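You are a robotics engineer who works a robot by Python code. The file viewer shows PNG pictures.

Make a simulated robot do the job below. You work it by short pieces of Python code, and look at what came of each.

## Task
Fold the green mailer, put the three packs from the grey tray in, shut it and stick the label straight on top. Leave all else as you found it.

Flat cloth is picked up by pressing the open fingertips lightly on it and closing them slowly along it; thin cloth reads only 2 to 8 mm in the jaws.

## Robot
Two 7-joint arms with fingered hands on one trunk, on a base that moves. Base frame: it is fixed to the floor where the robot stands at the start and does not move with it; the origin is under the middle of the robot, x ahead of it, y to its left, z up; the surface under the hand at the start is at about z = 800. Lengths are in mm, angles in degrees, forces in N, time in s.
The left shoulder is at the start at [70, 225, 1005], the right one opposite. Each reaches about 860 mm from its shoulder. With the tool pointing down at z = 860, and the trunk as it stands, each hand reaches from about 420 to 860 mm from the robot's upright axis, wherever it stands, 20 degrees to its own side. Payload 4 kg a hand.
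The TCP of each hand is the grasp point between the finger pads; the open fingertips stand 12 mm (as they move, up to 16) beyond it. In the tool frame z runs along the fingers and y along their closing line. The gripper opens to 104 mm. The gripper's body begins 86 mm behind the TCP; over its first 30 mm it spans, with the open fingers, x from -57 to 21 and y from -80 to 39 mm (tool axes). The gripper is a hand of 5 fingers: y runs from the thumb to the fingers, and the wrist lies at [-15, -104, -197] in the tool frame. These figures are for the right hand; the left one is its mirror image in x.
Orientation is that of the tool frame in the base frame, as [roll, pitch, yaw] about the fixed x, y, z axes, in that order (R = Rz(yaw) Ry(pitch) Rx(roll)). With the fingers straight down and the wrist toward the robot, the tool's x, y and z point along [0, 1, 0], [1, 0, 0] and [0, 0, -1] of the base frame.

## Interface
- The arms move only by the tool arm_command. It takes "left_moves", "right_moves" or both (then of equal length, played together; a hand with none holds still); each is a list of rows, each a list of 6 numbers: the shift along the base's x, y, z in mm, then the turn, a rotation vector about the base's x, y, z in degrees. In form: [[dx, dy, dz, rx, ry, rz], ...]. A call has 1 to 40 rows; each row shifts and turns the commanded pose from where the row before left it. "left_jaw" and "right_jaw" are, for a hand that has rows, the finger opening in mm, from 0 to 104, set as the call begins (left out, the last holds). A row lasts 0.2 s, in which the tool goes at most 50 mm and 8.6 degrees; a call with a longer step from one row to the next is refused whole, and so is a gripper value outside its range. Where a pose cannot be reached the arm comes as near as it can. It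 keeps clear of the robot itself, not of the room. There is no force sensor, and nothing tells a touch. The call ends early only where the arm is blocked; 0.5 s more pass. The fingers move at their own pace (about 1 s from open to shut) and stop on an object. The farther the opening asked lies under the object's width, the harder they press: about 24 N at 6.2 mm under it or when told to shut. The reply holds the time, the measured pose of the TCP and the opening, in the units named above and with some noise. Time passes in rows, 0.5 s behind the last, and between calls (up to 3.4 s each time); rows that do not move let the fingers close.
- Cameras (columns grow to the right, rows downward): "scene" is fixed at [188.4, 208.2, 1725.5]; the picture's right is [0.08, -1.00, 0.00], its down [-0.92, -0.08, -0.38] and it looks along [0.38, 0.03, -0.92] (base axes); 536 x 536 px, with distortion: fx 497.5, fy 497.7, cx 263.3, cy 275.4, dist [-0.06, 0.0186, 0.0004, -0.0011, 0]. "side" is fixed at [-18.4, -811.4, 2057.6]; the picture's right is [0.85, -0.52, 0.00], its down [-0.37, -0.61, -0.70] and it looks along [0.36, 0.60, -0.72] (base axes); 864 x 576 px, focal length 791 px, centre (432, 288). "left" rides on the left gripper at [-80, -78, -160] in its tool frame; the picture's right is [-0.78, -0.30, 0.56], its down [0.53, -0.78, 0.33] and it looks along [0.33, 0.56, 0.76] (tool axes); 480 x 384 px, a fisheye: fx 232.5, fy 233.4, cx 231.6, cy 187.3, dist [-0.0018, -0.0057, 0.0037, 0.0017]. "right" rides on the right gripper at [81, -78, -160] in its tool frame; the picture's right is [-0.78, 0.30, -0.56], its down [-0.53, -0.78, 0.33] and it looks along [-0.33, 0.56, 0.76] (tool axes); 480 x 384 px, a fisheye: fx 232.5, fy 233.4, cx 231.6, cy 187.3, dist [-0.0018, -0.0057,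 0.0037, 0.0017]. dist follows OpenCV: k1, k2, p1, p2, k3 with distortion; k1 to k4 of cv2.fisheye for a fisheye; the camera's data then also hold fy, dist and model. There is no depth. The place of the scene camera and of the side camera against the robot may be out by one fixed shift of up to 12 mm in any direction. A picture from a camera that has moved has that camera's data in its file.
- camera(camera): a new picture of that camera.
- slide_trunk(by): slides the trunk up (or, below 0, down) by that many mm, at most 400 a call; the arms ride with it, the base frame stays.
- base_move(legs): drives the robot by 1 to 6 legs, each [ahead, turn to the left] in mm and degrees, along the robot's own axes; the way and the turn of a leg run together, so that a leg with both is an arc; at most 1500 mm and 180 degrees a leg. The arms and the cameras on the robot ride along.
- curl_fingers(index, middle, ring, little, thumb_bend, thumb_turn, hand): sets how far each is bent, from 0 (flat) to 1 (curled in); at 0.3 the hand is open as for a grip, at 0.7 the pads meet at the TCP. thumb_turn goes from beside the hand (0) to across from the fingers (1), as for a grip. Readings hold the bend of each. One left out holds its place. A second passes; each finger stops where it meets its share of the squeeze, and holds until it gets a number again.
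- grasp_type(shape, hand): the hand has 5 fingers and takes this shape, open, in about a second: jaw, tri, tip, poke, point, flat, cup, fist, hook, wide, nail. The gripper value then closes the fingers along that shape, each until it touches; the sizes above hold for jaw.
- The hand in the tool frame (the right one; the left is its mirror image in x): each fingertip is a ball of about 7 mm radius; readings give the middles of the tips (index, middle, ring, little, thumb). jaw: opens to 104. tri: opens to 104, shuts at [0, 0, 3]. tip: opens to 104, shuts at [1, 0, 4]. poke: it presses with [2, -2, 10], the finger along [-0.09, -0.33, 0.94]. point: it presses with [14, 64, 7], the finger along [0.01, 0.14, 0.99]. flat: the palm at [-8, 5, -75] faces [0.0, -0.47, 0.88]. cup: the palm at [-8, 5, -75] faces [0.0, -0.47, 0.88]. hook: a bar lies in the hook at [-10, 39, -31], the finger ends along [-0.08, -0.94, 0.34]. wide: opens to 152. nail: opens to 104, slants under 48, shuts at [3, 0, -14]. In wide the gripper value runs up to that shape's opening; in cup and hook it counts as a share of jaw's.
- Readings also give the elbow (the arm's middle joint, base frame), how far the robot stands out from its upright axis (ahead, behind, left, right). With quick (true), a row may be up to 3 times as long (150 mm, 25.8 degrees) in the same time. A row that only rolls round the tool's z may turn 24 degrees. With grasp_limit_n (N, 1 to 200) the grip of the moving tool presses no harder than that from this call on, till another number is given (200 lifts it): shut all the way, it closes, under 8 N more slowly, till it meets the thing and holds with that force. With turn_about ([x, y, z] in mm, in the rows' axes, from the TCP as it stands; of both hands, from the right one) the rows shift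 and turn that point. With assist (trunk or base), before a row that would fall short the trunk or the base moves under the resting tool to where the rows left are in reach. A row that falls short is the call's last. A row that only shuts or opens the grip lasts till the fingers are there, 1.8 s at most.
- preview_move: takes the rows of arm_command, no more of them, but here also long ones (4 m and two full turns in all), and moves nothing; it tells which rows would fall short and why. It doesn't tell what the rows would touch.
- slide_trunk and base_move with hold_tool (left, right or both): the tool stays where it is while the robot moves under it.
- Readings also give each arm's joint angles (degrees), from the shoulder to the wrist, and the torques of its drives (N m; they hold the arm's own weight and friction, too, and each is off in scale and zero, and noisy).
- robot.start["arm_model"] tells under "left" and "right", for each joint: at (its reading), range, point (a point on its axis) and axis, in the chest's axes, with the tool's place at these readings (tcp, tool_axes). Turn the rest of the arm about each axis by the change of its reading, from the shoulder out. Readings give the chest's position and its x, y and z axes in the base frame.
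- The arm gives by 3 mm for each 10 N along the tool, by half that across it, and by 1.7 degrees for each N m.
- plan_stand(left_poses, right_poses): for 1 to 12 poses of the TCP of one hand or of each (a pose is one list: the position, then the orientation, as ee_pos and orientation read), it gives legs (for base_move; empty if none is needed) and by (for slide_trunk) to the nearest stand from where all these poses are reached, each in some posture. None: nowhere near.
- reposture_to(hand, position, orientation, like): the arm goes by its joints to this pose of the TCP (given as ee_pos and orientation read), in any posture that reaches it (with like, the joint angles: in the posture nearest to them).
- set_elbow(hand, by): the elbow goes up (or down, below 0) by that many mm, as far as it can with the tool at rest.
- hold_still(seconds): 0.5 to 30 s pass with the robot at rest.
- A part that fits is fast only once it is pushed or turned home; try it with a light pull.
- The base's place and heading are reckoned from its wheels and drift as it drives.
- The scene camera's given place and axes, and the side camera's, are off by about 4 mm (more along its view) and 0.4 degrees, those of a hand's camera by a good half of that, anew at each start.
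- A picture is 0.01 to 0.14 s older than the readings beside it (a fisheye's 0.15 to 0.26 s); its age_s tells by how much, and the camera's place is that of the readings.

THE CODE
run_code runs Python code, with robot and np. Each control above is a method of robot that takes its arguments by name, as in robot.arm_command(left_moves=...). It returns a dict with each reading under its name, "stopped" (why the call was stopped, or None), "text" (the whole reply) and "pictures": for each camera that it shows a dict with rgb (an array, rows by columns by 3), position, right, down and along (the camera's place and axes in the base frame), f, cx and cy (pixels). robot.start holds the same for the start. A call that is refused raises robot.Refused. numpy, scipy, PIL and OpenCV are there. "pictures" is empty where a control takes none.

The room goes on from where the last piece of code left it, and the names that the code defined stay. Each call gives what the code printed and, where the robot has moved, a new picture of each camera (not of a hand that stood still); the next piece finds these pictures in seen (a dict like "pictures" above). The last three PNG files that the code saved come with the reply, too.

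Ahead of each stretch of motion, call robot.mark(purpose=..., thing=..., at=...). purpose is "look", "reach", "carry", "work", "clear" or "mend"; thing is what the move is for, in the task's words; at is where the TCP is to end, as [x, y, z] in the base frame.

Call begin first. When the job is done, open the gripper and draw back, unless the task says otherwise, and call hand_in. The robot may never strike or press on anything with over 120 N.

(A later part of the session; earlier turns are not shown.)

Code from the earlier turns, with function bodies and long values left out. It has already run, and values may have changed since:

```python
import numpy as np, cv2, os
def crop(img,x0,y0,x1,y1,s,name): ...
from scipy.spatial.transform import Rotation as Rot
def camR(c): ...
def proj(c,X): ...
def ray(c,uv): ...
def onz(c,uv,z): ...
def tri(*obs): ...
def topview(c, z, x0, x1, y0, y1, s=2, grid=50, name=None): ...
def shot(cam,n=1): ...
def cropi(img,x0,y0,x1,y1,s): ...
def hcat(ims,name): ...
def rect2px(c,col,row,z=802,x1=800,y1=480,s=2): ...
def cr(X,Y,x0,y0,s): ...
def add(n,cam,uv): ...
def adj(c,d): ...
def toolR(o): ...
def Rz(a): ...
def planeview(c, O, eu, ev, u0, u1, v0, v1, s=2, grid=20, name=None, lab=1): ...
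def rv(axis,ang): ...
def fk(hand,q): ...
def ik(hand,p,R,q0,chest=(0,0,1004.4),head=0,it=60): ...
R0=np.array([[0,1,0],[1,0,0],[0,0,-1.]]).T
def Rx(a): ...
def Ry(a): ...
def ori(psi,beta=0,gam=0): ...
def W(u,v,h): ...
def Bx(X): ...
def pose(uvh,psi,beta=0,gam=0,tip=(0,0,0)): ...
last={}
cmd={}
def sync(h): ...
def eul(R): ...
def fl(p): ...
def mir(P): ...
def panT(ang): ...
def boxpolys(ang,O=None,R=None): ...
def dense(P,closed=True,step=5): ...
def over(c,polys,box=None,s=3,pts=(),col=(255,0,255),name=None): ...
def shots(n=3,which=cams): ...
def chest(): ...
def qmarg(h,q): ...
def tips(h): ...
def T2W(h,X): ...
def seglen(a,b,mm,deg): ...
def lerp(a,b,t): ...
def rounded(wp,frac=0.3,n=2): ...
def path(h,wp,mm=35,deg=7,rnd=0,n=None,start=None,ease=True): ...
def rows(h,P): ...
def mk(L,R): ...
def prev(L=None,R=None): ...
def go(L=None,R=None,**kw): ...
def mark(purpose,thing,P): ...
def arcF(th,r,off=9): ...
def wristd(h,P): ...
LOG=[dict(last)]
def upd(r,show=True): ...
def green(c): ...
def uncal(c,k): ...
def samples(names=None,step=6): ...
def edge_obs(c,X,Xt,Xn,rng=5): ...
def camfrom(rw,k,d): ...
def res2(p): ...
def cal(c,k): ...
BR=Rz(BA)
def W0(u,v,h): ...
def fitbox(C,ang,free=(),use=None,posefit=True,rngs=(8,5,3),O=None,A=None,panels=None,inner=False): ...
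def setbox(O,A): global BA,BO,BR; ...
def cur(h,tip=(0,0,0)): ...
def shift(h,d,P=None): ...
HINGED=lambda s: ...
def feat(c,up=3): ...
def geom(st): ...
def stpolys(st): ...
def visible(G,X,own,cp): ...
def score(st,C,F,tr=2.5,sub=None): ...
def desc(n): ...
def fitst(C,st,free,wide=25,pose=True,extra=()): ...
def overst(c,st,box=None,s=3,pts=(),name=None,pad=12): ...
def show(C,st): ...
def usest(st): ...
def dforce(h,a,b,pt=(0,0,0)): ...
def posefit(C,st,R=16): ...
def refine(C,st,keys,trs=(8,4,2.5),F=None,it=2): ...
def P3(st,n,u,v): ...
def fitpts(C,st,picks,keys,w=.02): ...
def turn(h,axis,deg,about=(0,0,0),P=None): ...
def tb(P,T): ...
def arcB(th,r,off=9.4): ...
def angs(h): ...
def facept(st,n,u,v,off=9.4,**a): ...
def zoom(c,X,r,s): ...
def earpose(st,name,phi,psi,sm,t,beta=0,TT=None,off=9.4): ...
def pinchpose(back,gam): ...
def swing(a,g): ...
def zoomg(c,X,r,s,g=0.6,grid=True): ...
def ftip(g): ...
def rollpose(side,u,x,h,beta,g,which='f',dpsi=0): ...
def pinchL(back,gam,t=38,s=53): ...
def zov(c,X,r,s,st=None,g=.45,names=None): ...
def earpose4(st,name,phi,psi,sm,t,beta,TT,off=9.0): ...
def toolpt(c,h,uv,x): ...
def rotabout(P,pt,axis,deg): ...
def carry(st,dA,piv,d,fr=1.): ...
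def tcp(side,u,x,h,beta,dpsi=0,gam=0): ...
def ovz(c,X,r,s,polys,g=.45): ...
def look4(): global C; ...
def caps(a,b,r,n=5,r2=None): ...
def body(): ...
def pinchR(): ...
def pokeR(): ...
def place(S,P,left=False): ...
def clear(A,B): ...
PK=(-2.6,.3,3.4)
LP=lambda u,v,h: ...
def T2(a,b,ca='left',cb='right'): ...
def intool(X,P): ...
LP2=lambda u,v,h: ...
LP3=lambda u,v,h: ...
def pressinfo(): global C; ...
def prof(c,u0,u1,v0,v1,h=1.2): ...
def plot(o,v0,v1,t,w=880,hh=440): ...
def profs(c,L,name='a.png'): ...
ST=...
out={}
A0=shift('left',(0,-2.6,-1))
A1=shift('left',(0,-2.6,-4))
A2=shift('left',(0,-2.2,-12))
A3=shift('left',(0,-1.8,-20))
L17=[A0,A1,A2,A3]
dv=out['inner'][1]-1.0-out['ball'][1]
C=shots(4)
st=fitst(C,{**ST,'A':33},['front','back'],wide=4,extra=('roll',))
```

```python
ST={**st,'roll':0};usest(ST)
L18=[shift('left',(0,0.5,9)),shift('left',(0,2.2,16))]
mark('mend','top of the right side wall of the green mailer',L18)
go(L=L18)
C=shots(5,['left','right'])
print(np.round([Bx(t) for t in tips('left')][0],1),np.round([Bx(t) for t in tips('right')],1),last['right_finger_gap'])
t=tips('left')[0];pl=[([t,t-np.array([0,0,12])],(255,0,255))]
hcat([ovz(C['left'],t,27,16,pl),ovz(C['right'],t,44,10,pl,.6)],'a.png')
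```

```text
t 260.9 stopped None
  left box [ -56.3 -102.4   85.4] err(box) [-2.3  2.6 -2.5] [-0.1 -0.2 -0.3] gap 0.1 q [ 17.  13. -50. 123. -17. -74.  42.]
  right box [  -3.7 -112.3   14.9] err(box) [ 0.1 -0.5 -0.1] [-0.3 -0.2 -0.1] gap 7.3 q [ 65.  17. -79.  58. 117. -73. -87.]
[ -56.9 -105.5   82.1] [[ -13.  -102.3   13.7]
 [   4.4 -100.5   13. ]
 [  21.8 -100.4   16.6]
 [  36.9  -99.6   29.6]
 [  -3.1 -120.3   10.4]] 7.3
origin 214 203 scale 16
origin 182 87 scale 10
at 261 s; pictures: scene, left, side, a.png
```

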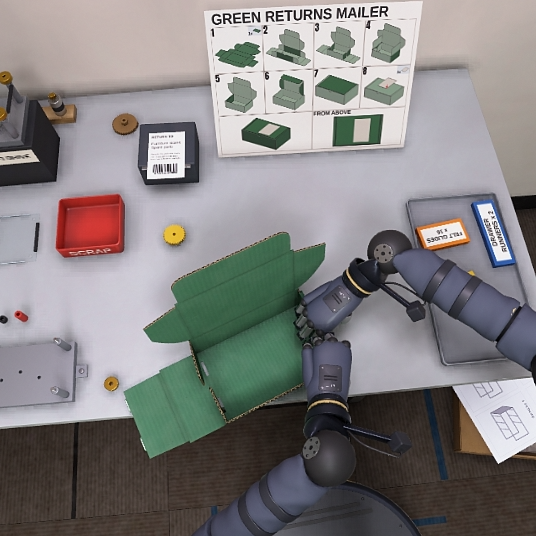

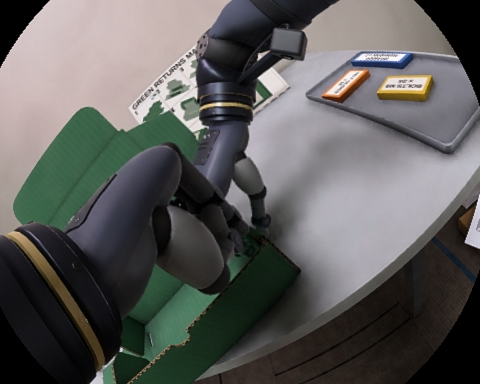

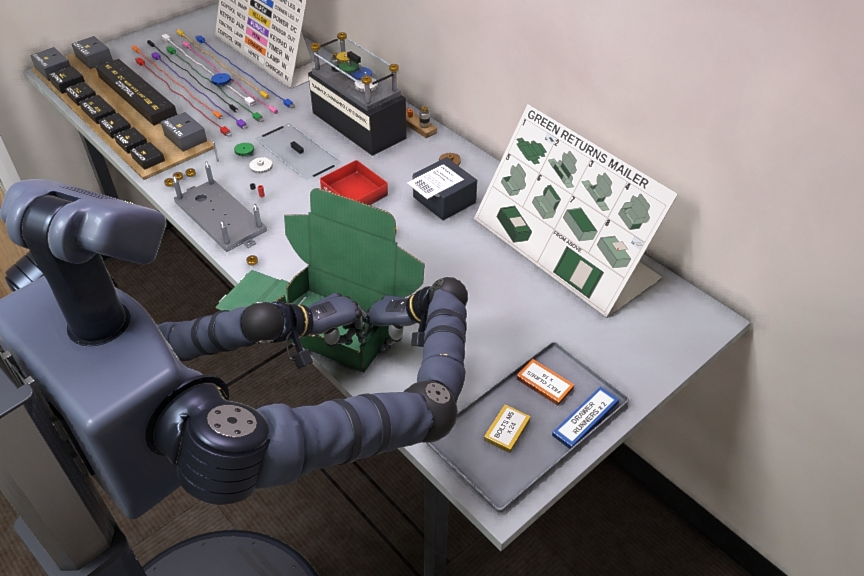

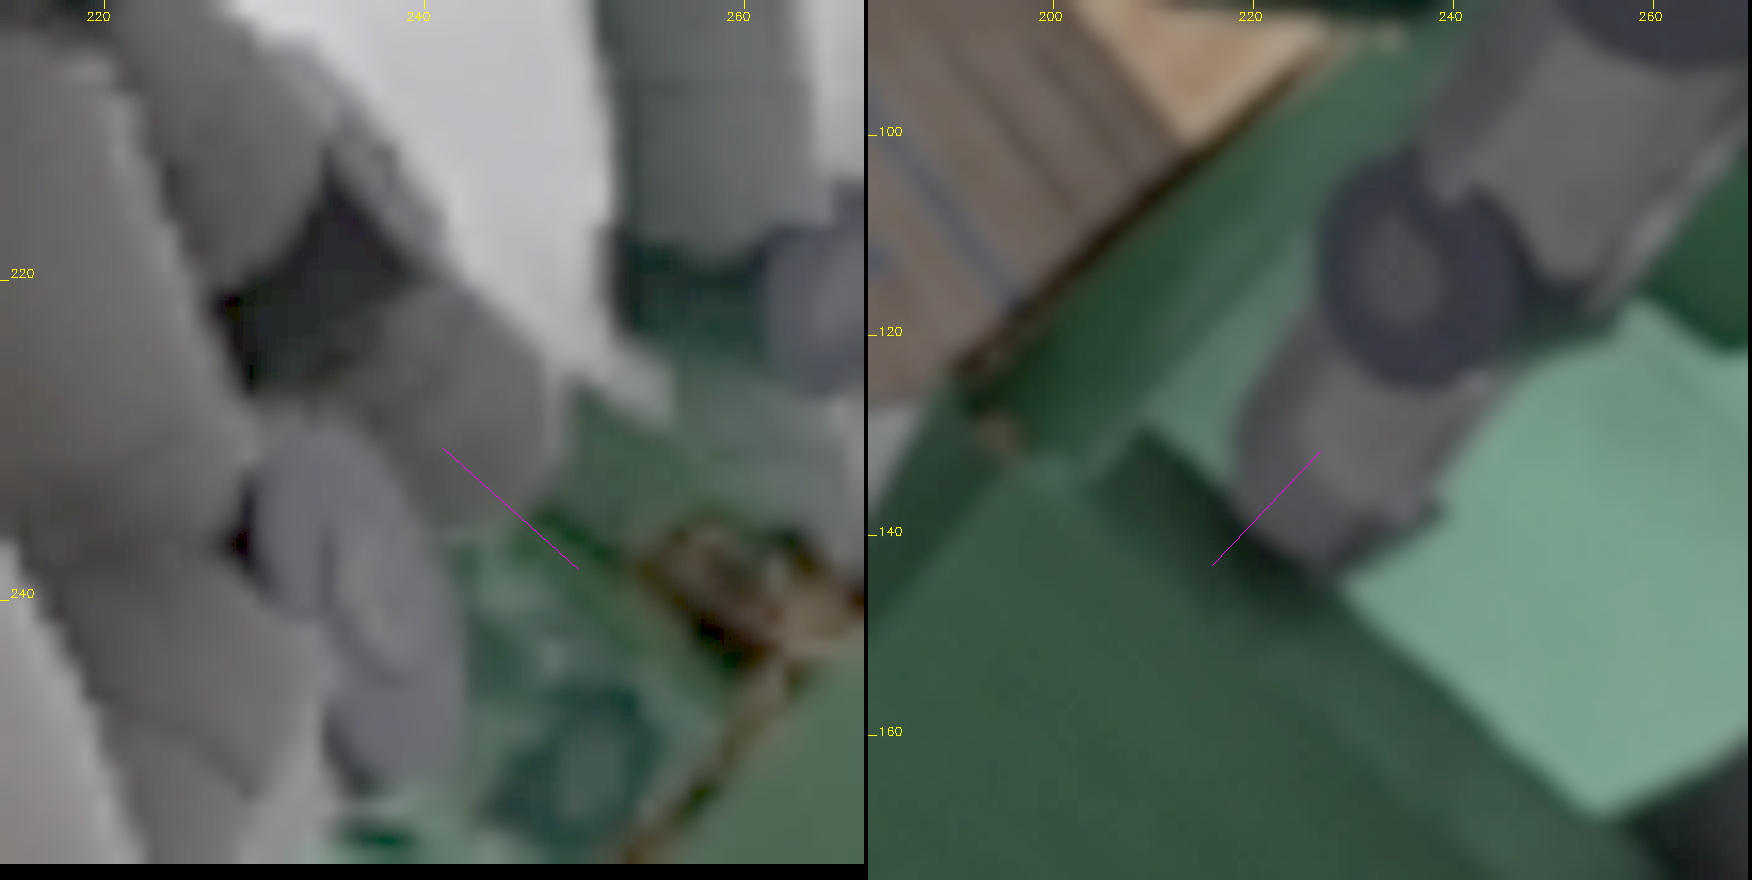

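```python
i0=len(LOG)-1
L19=path('left',[shift('left',(0,0.8,-27))],n=5,ease=False)
mark('work','top of the right side wall of the green mailer',L19)
go(L=L19)
print(last['right_fingertips'])
pressinfo()
```

```text
t 262.4 stopped None
  left box [ -59.3 -105.7   80.1] err(box) [-5.3 -1.5 19.2] [-1.7 -1.5 -0.8] gap 0.1 q [ 16.  14. -51. 122. -19. -70.  43.]
  right box [  -4.7 -112.2   14.5] err(box) [-1.  -0.5 -0.5] [-0.5 -0.4 -0.3] gap 6.3 q [ 65.  17. -79.  57. 117. -73. -88.]
[[7.7, 10.8, 3.3], [-11.5, 9.5, 2.4], [-27.0, 8.2, -0.4], [-43.2, 9.0, -13.3], [0.2, -9.2, 2.1]]
[-2.2, 2.2, 3.9] [  8.1  -0.8 -38.1] [-6.  1.  6.]
[ -57.3 -109.6   77.7] [[ -14.  -102.3   13.2]
 [   5.2 -100.9   13.8]
 [  20.8 -100.4   16.3]
 [  37.1  -99.6   29. ]
 [  -3.7 -120.8   10.8]] 6.3
origin 208 196 scale 14
origin 183 93 scale 10
at 262 s; pictures: scene, left, side, a.png
```

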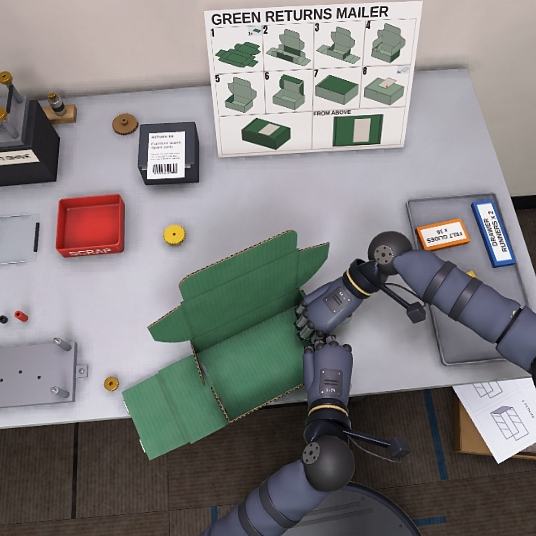

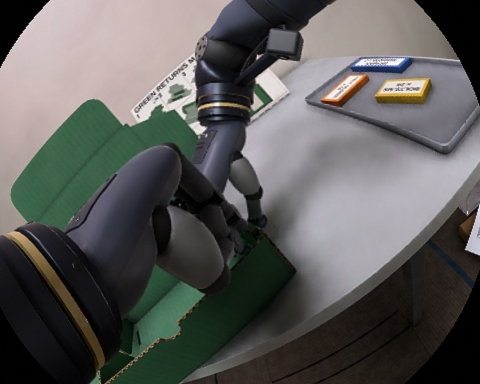

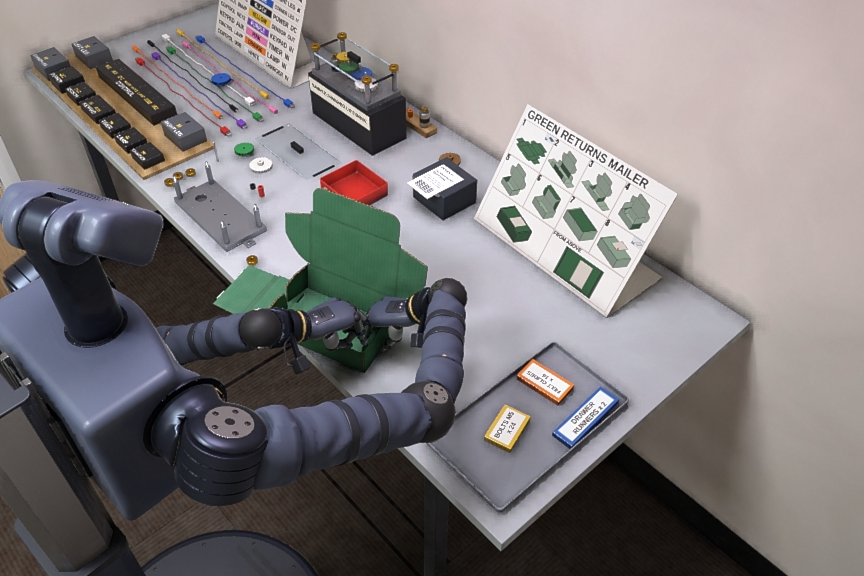

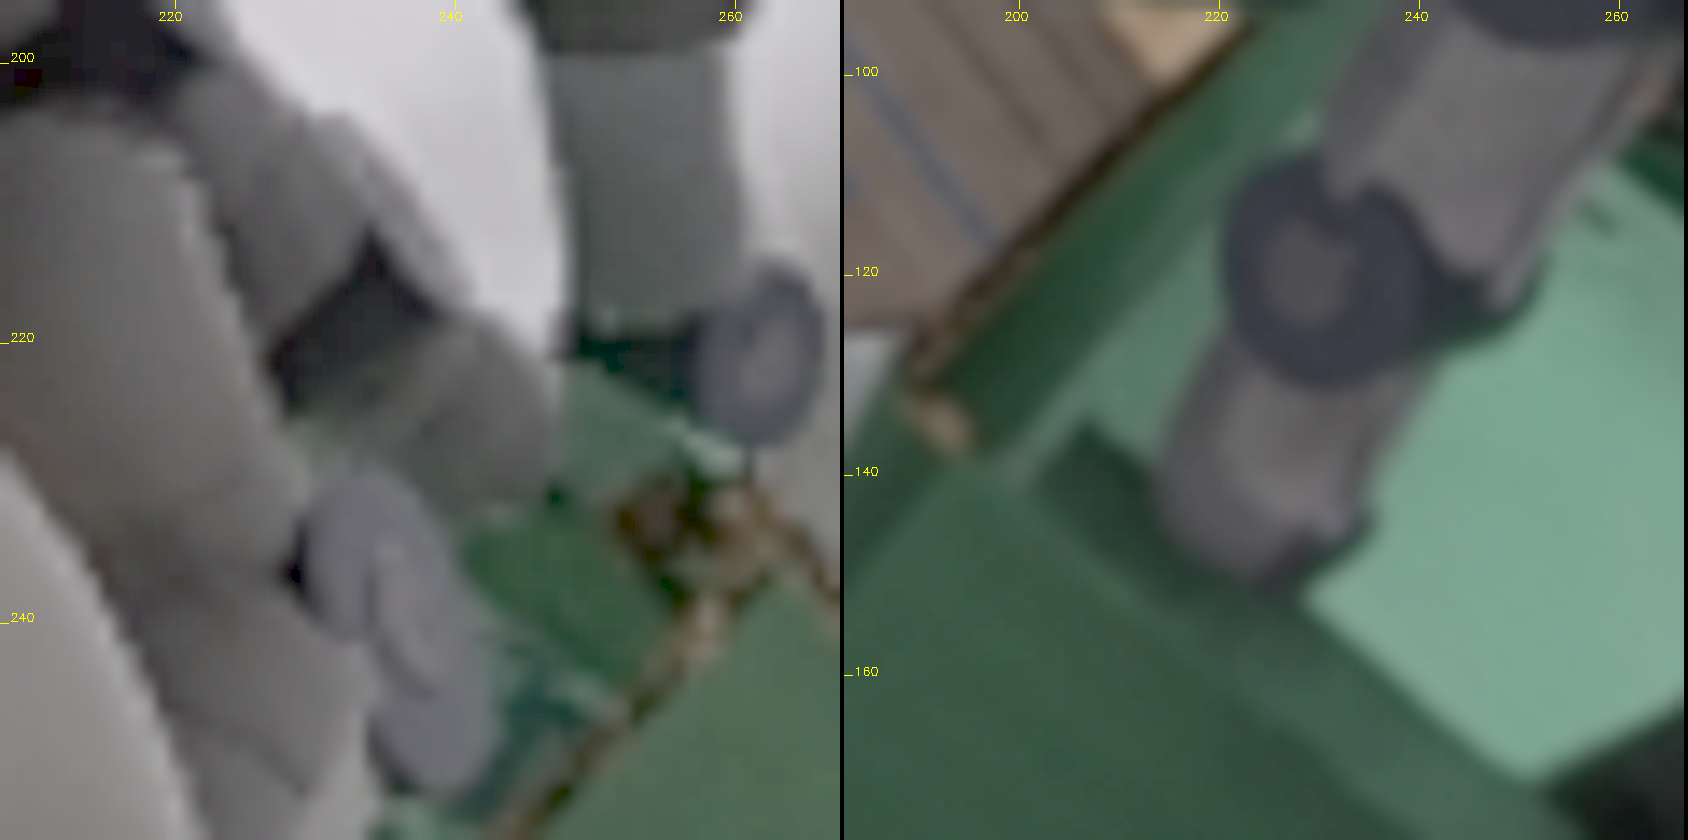

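```python
L20=[shift('left',(-0.5,2.5,0)),shift('left',(-1,4.2,-3)),shift('left',(-1.3,4.8,-6)),shift('left',(-1.5,5.4,-9))]
go(L=L20)
print(last['right_fingertips'])
pressinfo()
C=shots(4);st=fitst(C,ST,['front','back'],wide=4,extra=('roll',))
```

```text
t 263.8 stopped None
  left box [ -61.2 -100.6   78.1] err(box) [-5.8 -1.7 26.2] [-2.4 -2.4 -0.8] gap 0.1 q [ 15.  16. -51. 123. -20. -69.  45.]
  right box [  -5.2 -112.6   14.9] err(box) [-1.4 -0.9 -0.1] [-0.6 -0.4 -0.2] gap 6.2 q [ 65.  17. -79.  57. 117. -73. -88.]
[[7.7, 10.8, 3.3], [-12.4, 8.9, 3.2], [-27.0, 8.2, -0.4], [-41.9, 7.7, -11.3], [0.2, -9.2, 2.1]]
[-1.8, 5.6, 4.1] [  9.    0.7 -51.1] [-6.4 -0.1  7.5]
[ -56.4 -105.8   77.2] [[ -14.5 -102.7   13.6]
 [   5.7 -101.6   13.3]
 [  20.3 -100.8   16.6]
 [  35.5 -101.    27.2]
 [  -4.1 -121.3   11.2]] 6.2
origin 208 191 scale 14
origin 183 98 scale 10
{'x': 386.1, 'y': 220.6, 'z': 802.4, 'A': 32.3, 'front': 87.8, 'efL': 88.0, 'efR': 90.0, 'pitch': 0.0, 'roll': 0.3, 'back': 84.5, 'lid': -1.5, 'tuck': 2.0, 'outL': 0.0, 'outR': 90.0, 'dustL': 0.0, 'dustR': -2.5, 'ebR': 90.0, 'ebL': 90.0, 'topR': 85.0, 'inR': 95.0} start-frame [-42.3  69.1  -0. ]
at 264 s; pictures: scene, left, side, a.png
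```

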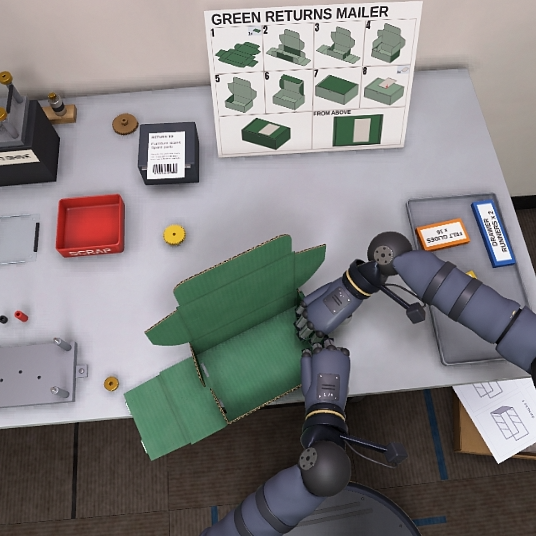

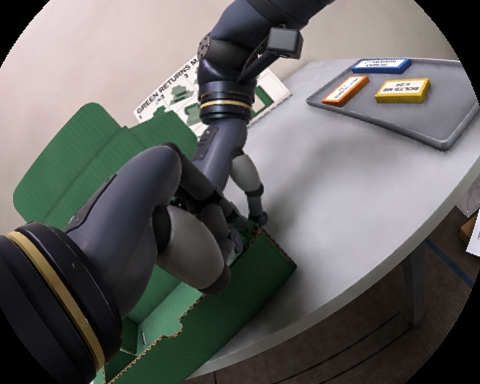

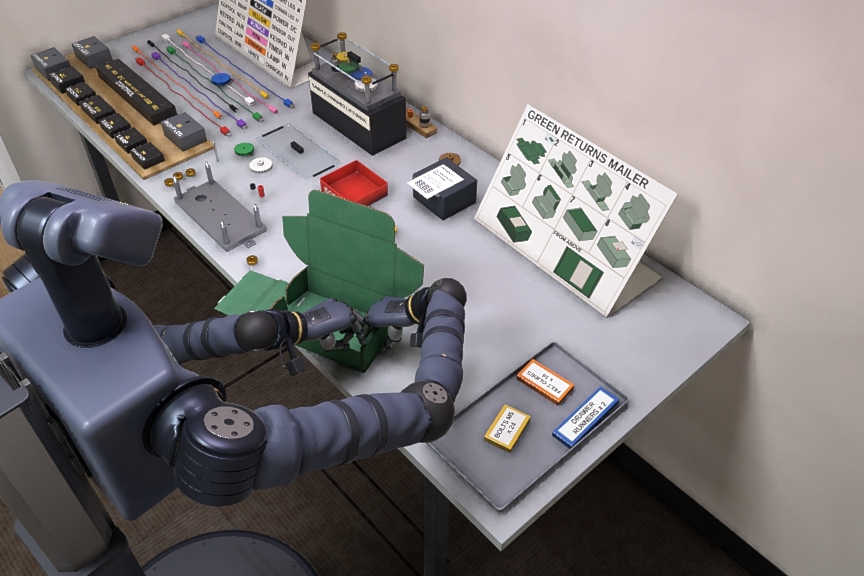

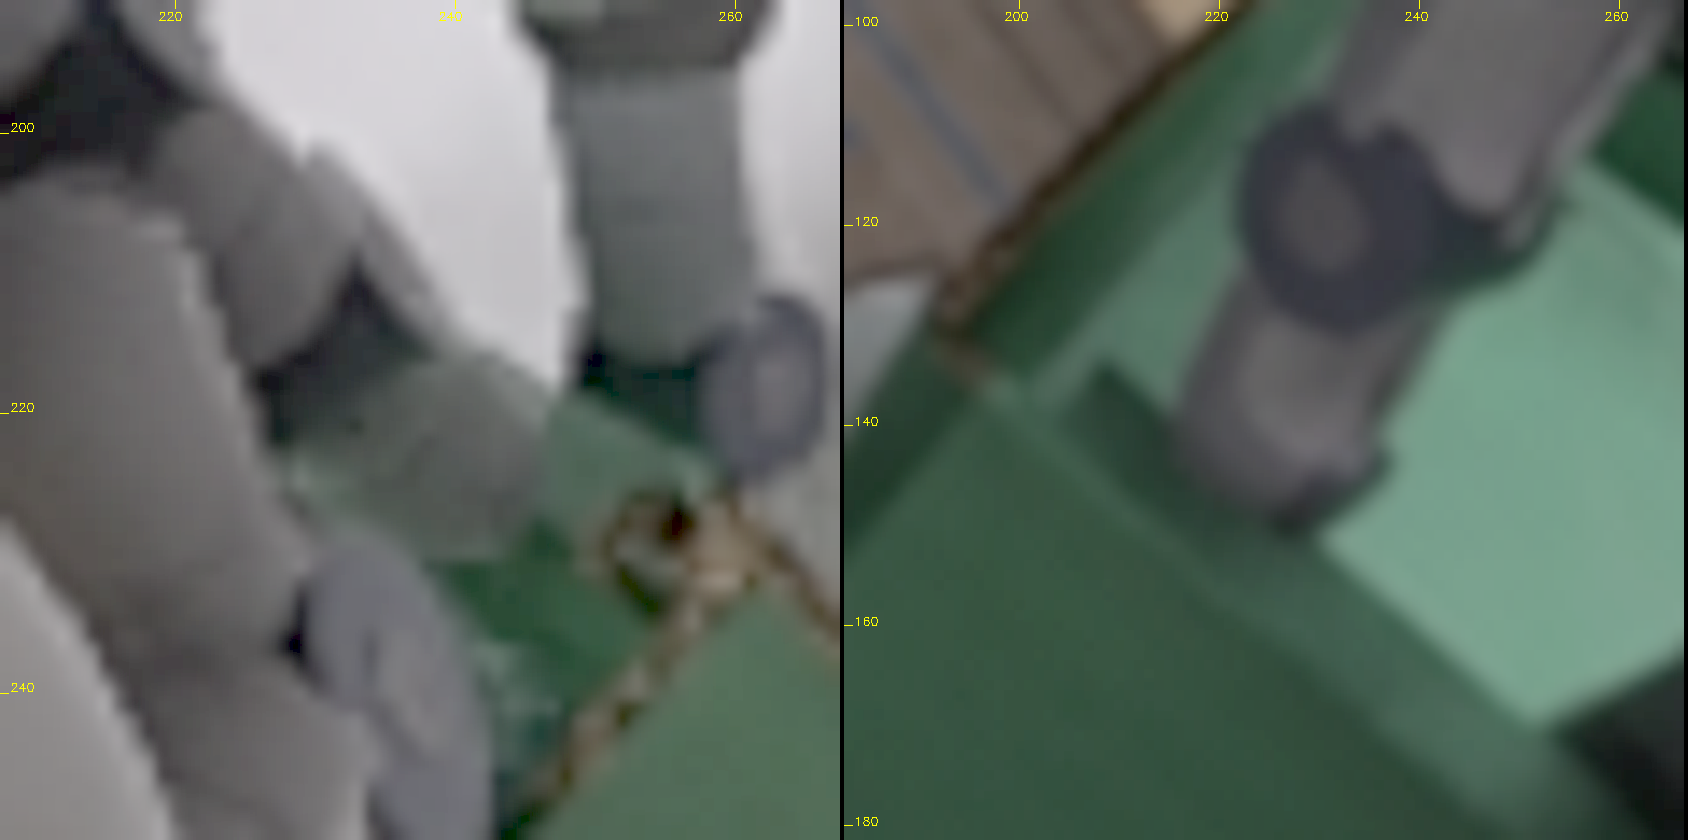

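```python
HIST=[(last['time_s'],C)]
ax=BR.T@cmd['left'][1][:,0]
tp=np.array(last['left_fingertips'][0])
Pq=turn('left',ax,-4,about=tp+np.array([0,0,-26*0.9]))
print(angs('left'), np.round(Rot.from_matrix(BR.T@Pq[1]@R0.T).as_euler('ZYX',degrees=True),1))
Pq2=turn('left',ax,4,about=tp+np.array([0,0,-26*0.9]))
print(np.round(Rot.from_matrix(BR.T@Pq2[1]@R0.T).as_euler('ZYX',degrees=True),1))
```

```text
[-30.6  25.   -1. ] [-30.5 -29.   -1. ]
[-30.7 -21.   -1. ]
at 264 s; pictures: none, as the robot has not moved
```

```python
ab=cmd['left'][1].T@(tips('left')[0]-cmd['left'][0])
Pq=shift('left',(0,0.8,-11),turn('left',ax,4,about=ab))
L21=path('left',[Pq],n=4,ease=False)
go(L=L21)
print(last['right_fingertips'])
pressinfo()
C=shots(4);st=fitst(C,ST,['front','back'],wide=4,extra=('roll',));HIST.append((last['time_s'],C))
```

```text
t 265.4 stopped stopped in row 4 (left hand): the arm was blocked; the commanded pose is now the measured one
  left box [ -57.3 -101.6   82.3] err(box) [-0.3 -4.5 41.1] [-3.4 -3.8 -0.5] gap 0.1 q [ 16.  15. -50. 123. -17. -72.  43.]
  right box [  -3.5 -109.8   13. ] err(box) [ 0.3  1.9 -2. ] [-0.6 -0.3 -0.1] gap 6.4 q [ 65.  17. -79.  57. 117. -73. -87.]
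!! time_s: 265.4
left_ee_pos: [391.7, 104.7, 884.7]
left_orientation: [154.0, 1.9, 90.4]
left_finger_gap: 0.1
left_shape: poke
left_bend: [0.73, 0.93, 0.95, 0.96, 1.0, 1.0]
left_fingertips: [[-3.9, -6.6, 1.0], [9.5, -4.3, -47.7], [25.0, -6.7, -54.9], [37.3, -8.2, -60.6], [-6.5, -3.5, -41.6]]
left_joint angles: [16.1, 14.6, -50.1, 123.1, -16.8, -71.8, 42.7]
left_joint torques: [3.54, 0.25, 0.67, 2.69, 1.24, -0.88, -0.07]
left_elbow: [11.6, 317.3, 874.8]
right_ee_pos: [441.7, 126.3, 815.4]
right_orientation: [169.6, -0.3, -139.4]
right_finger_gap: 6.4
right_shape: wide
right_bend: [0.67, 0.7, 0.7, 
[[7.7, 10.8, 3.3], [-12.1, 9.5, 1.8], [-27.0, 8.2, -0.4], [-42.8, 8.2, -11.9], [0.2, -9.2, 2.1]]
[-3.9, -6.6, 1.0] [ -4.7  -0.1 -11.6] [ 1.4 -0.8 -3. ]
[ -64.1 -102.2   78.6] [[ -12.8  -99.9   11.7]
 [   7.1  -98.5   12.9]
 [  22.1  -97.9   14.7]
 [  38.   -97.6   25.9]
 [  -2.4 -118.4    9.3]] 6.4
origin 212 195 scale 14
origin 181 94 scale 10
{'x': 387.1, 'y': 222.5, 'z': 802.4, 'A': 31.6, 'front': 88.3, 'efL': 88.0, 'efR': 90.0, 'pitch': 0.0, 'roll': 0.5, 'back': 84.5, 'lid': -1.5, 'tuck': 2.0, 'outL': 0.0, 'outR': 90.0, 'dustL': 0.0, 'dustR': -2.5, 'ebR': 90.0, 'ebL': 90.0, 'topR': 85.0, 'inR': 95.0} start-frame [-40.8  70.7  -0. ]
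at 265 s; pictures: scene, left, side, a.png
```

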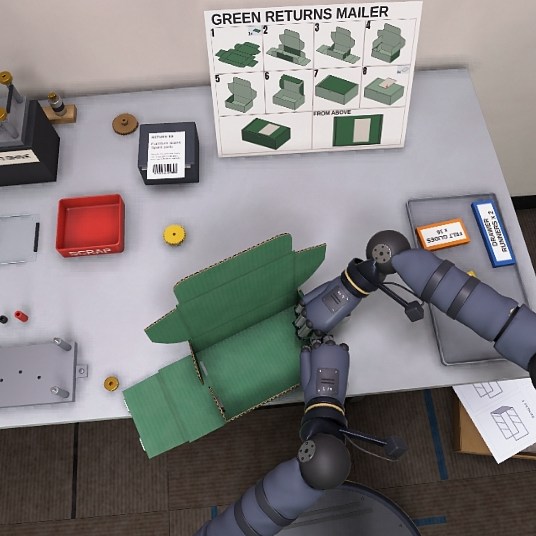

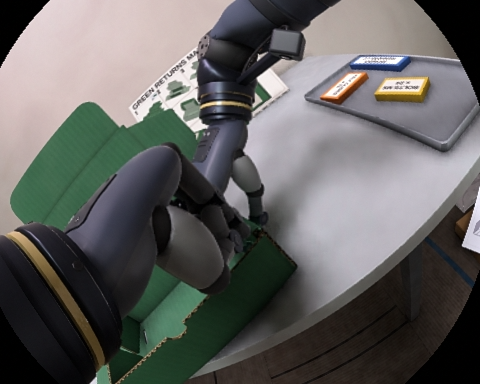

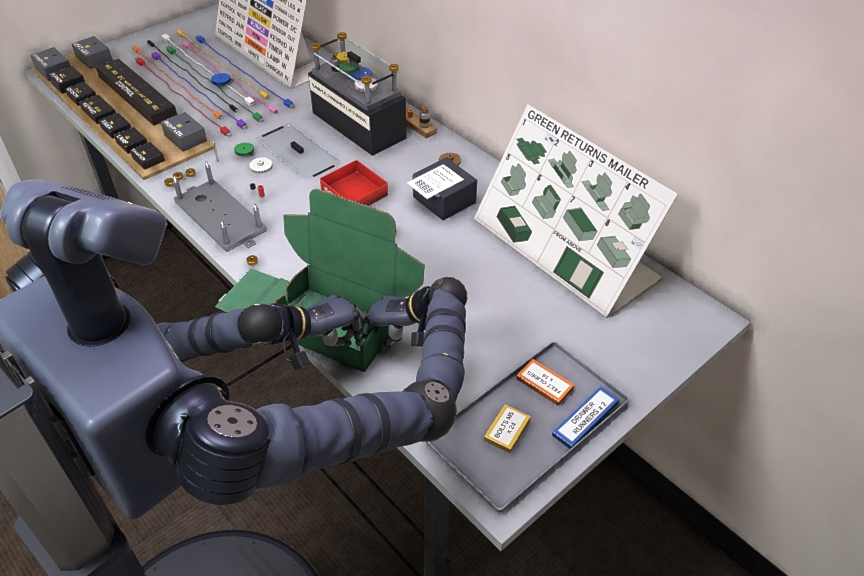

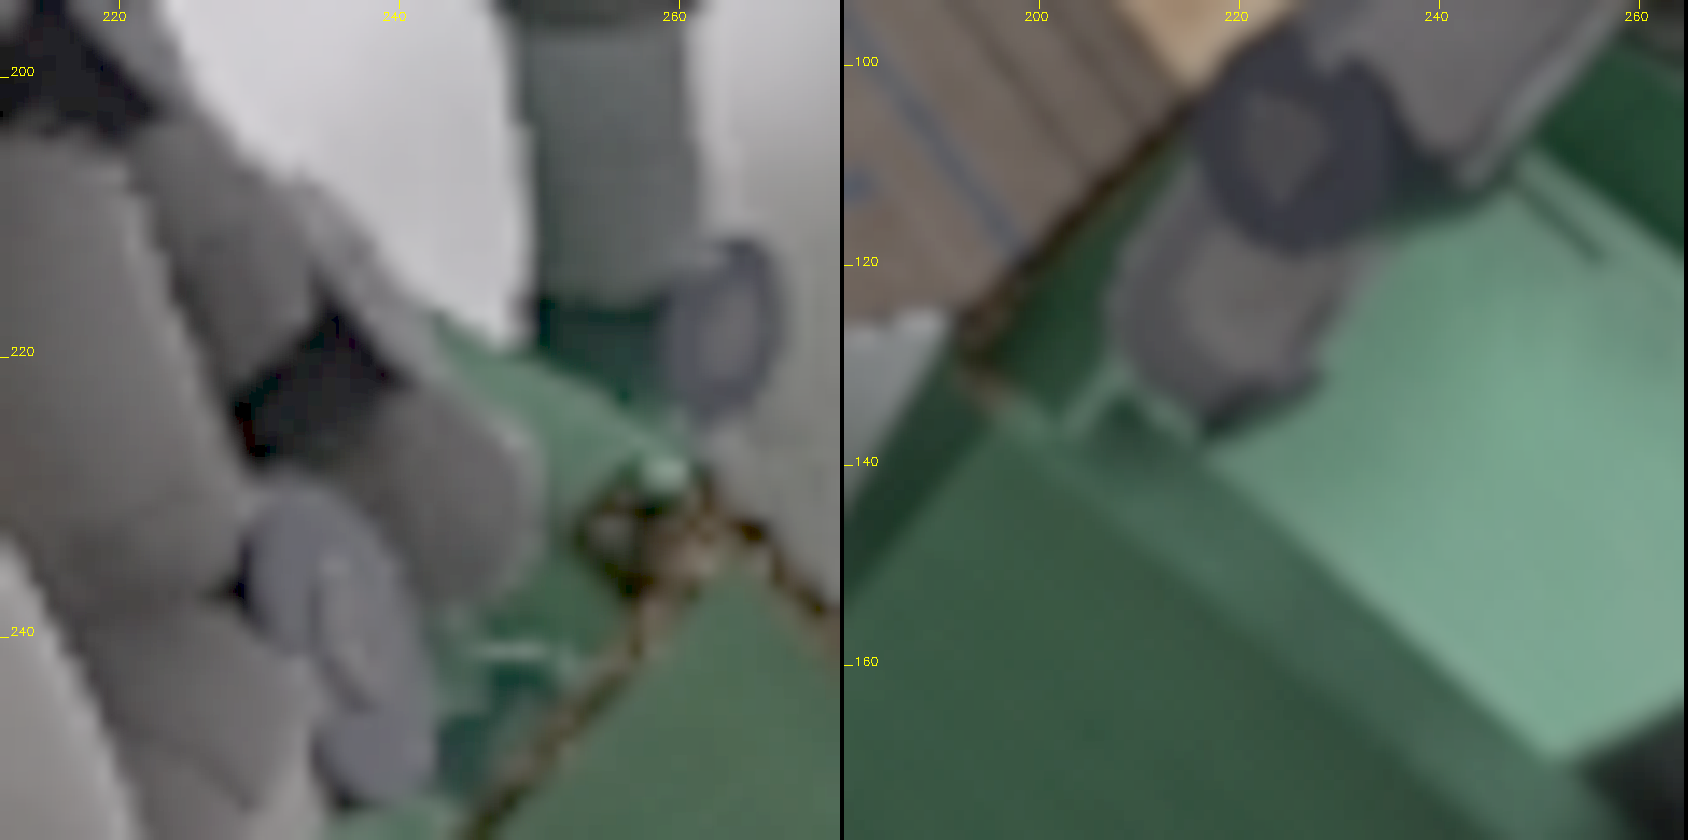

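```python
print(last['text'][-500:])
PL=(np.array(last['left_ee_pos']),toolR(last['left_orientation']));cmd['left']=PL
ST={**st,'roll':0};usest(ST)
L22=path('left',[shift('left',(-8,4,22)),pose((-70,-40,128),-45,27,0,PK)],mm=26,deg=6,rnd=.3)
r=prev(L22,None)
```

```text
torques: [18.36, 1.21, 6.1, 1.41, 0.32, 0.4, -0.2]
right_elbow: [350.4, -208.2, 1054.1]
left joints allow a turn about the tool's z of: [290.0, -40.0]
trunk travel left (down, up): [-679.0, 261.0]
robot x, y, heading: [-74.8, -10.7, 15.3]
stands out: [666.0, 270.0, 367.0, 377.0]
chest position: [-76.1, -11.1, 1182.5]
chest axes: [[0.9652, 0.2614, 0.0006], [-0.2614, 0.9652, 0.0], [-0.0005, -0.0002, 1.0]]
stopped in row 4 (left hand): the arm was blocked; the commanded pose is now the measured one
PREVIEW: every row is in reach
left fingertips at the last pose, as now bent (base frame): [[341.0, 152.0, 924.0], [325.0, 169.0, 968.0], [323.0, 186.0, 974.0], [322.0, 199.0, 979.0], [325.0, 154.0, 963.0]]
at 265 s; pictures: scene, side
```

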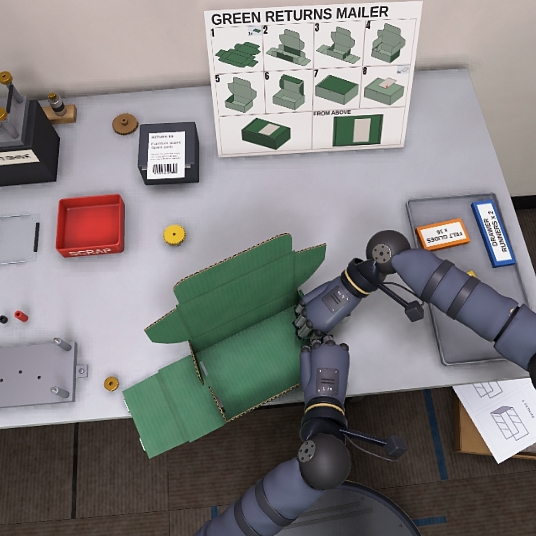

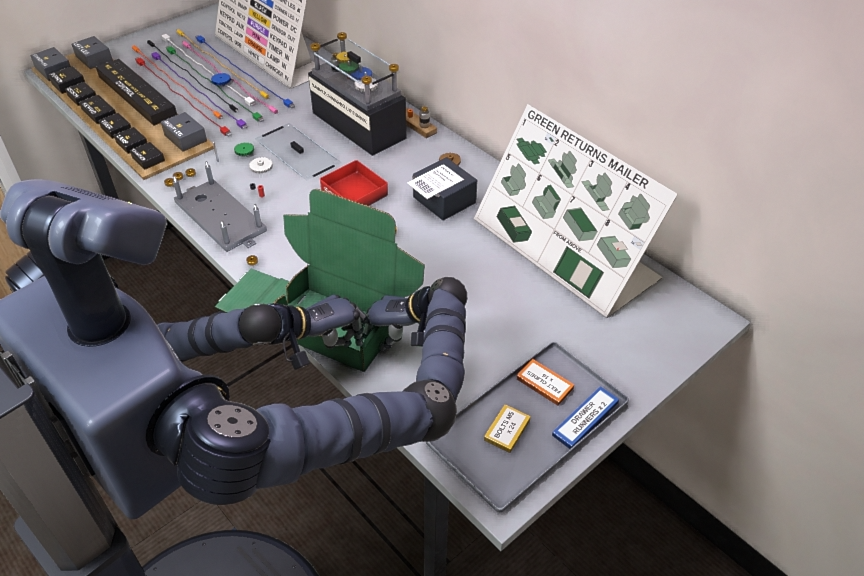

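```python
mark('clear','right side wall of the green mailer',L22)
go(L=L22)
C=shots(8);ST=fitst(C,ST,['front','back'],wide=4);usest(ST);HIST.append((last['time_s'],C))
print(np.round([Bx(t) for t in tips('right')],1))
profs(C['scene'],[(-49,-27,-136,-92,'right slot'),(-62,-54,-136,-92,'right no slot')])
hcat([zoomg(C['scene'],W(-35,-106,20),22,18),zoomg(C['right'],W(-60,-109,72),22,18)],'b.png')
```

```text
t 266.9 stopped None
  left box [-69.  -36.  126.5] err(box) [ 0.5  0.9 -4.4] [0.4 0.4 0. ] gap 0.1 q [ 18.  33. -43. 137.   7. -66.  35.]
  right box [  -2.9 -112.2   13.3] err(box) [ 1.3  0.3 -1.7] [-0.5 -0.3 -0.2] gap 6.4 q [ 65.  17. -79.  57. 116. -73. -88.]
{'x': 390.7, 'y': 223.1, 'z': 802.4, 'A': 30.9, 'front': 88.3, 'efL': 88.0, 'efR': 90.0, 'pitch': 0.0, 'roll': 0.0, 'back': 85.0, 'lid': -1.5, 'tuck': 2.0, 'outL': 0.0, 'outR': 90.0, 'dustL': 0.0, 'dustR': -2.5, 'ebR': 90.0, 'ebL': 90.0, 'topR': 85.0, 'inR': 95.0} start-frame [-37.2  70.4  -0. ]
[[ -13.2 -100.3   10.8]
 [   5.4  -99.4   13.2]
 [  20.4  -98.6   15. ]
 [  36.4  -98.    26.2]
 [  -3.5 -118.     9.7]]
origin 300 326 scale 18
origin 193 117 scale 18
at 267 s; pictures: scene, left, side, a.png, b.png
```

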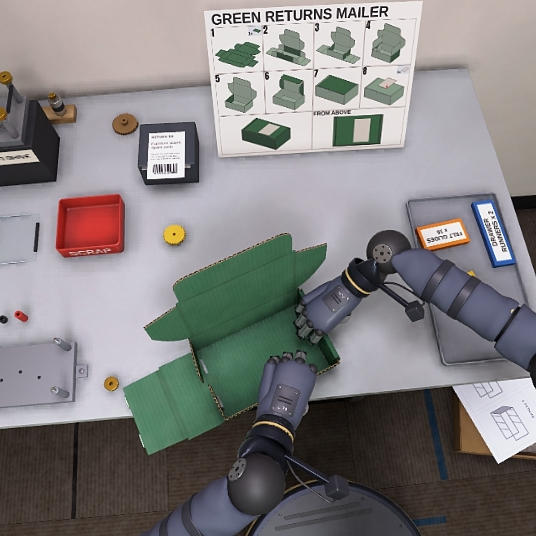

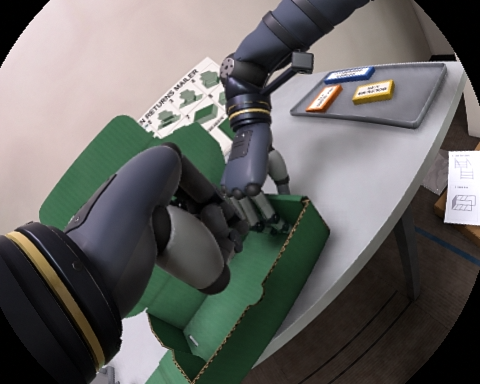

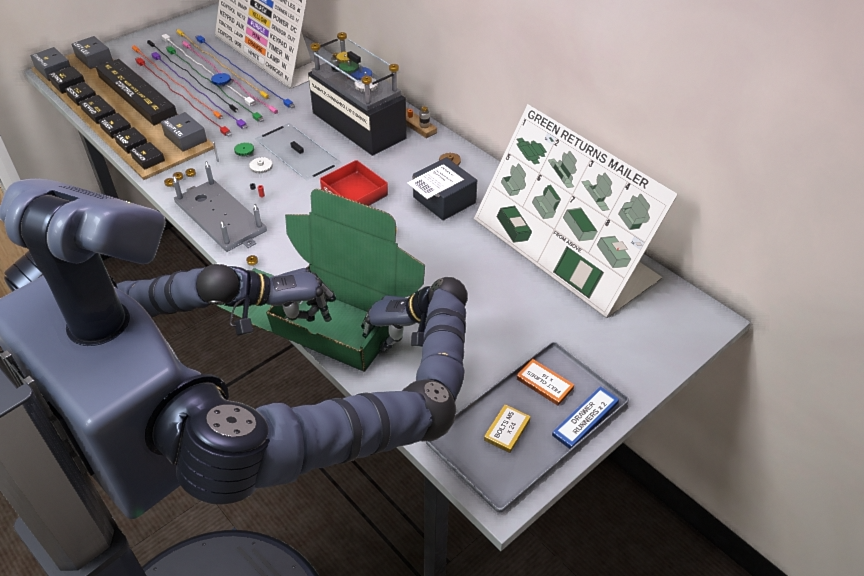

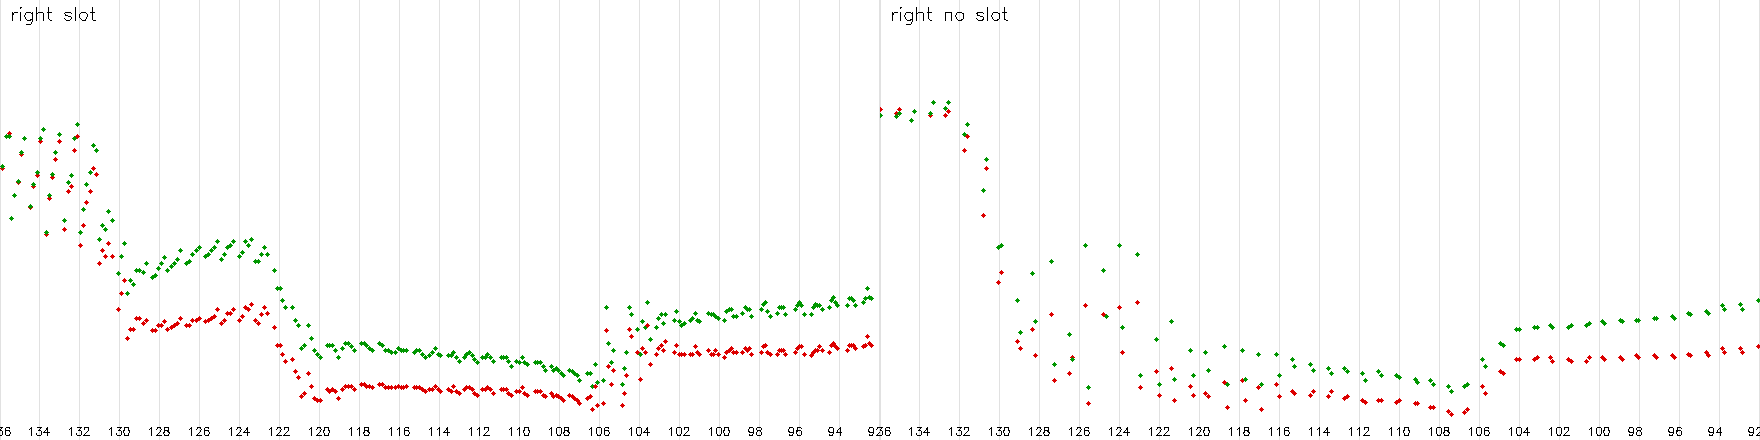

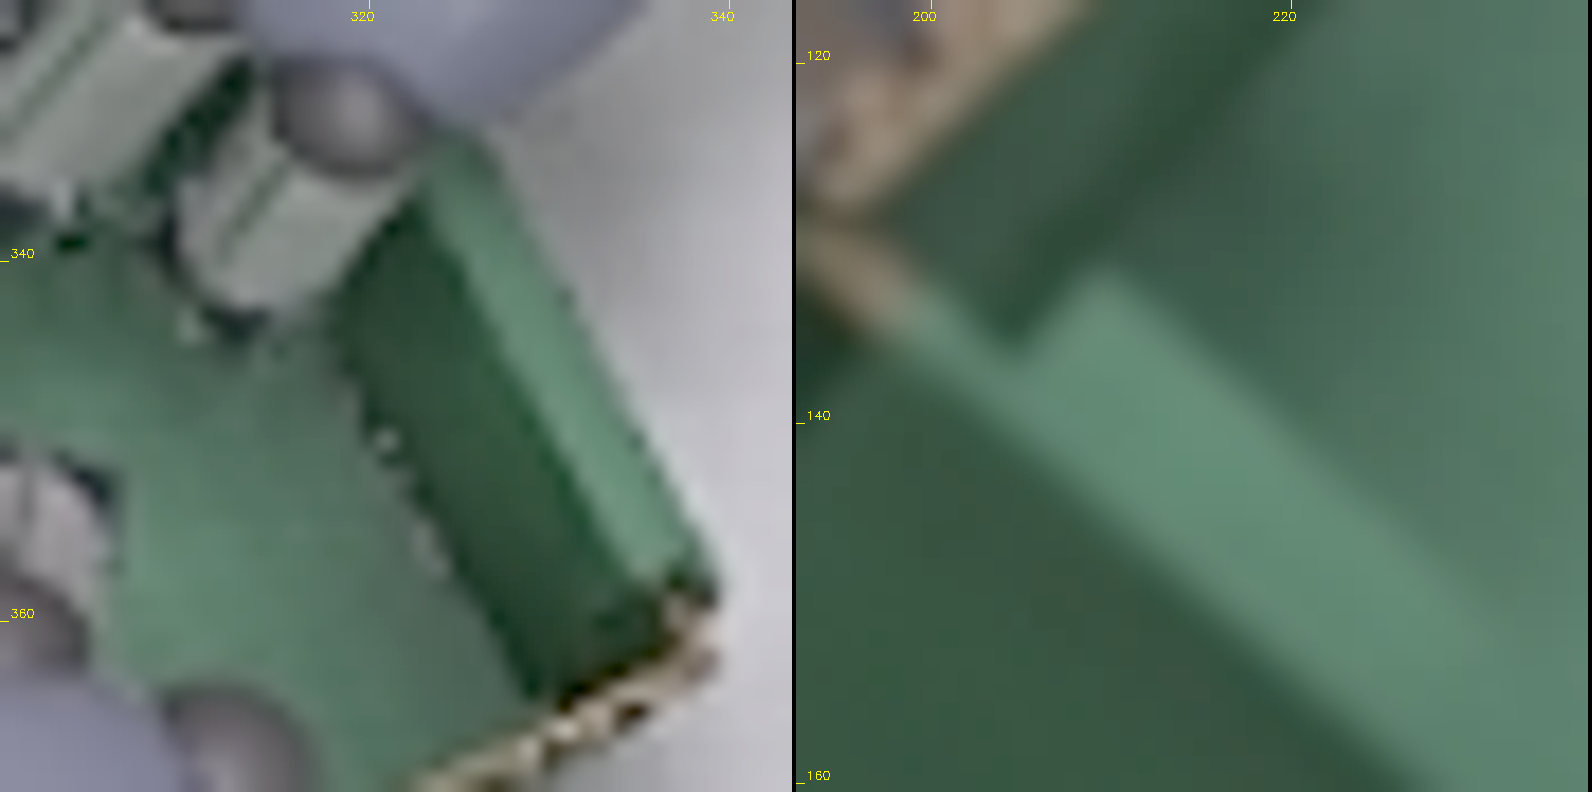

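```python
R13=path('right',[shift('right',(0,5,5))],n=3,ease=False)
mark('work','right side wall of the green mailer',R13)
go(R=R13,right_jaw=32)
C=shots(8);ST=fitst(C,ST,['front','back'],wide=4);usest(ST);HIST.append((last['time_s'],C))
print(np.round([Bx(t) for t in tips('right')],1))
profs(C['scene'],[(-49,-27,-136,-92,'right slot'),(-62,-54,-136,-92,'right no slot')])
hcat([zoomg(C['scene'],W(-25,-106,20),28,14),zoomg(C['right'],W(-60,-109,72),22,18)],'b.png')
```

```text
t 267.9 stopped None
  left box [-72.5 -36.3 125.5] err(box) [-0.1  0.2 -5.4] [0.5 0.5 0. ] gap 0.1 q [ 18.  33. -43. 137.   7. -66.  35.]
  right box [  -4.  -107.3   16.9] err(box) [ 2.2 -1.1 -3.1] [-0.5 -0.3 -0.2] gap 28.0 q [ 66.  17. -79.  57. 116. -73. -87.]
{'x': 392.6, 'y': 226.4, 'z': 802.4, 'A': 30.7, 'front': 85.3, 'efL': 88.0, 'efR': 90.0, 'pitch': 0.0, 'roll': 0.0, 'back': 85.5, 'lid': -1.5, 'tuck': 2.0, 'outL': 0.0, 'outR': 90.0, 'dustL': 0.0, 'dustR': -2.5, 'ebR': 90.0, 'ebL': 90.0, 'topR': 85.0, 'inR': 95.0} start-frame [-34.5  73.   -0. ]
[[ -17.2  -86.7   17.2]
 [   1.8  -86.3   16. ]
 [  16.2  -84.7   21.2]
 [  32.   -85.2   32. ]
 [  -3.7 -129.8    9.7]]
origin 290 315 scale 14
origin 189 122 scale 18
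at 268 s; pictures: scene, right, side, a.png, b.png
```

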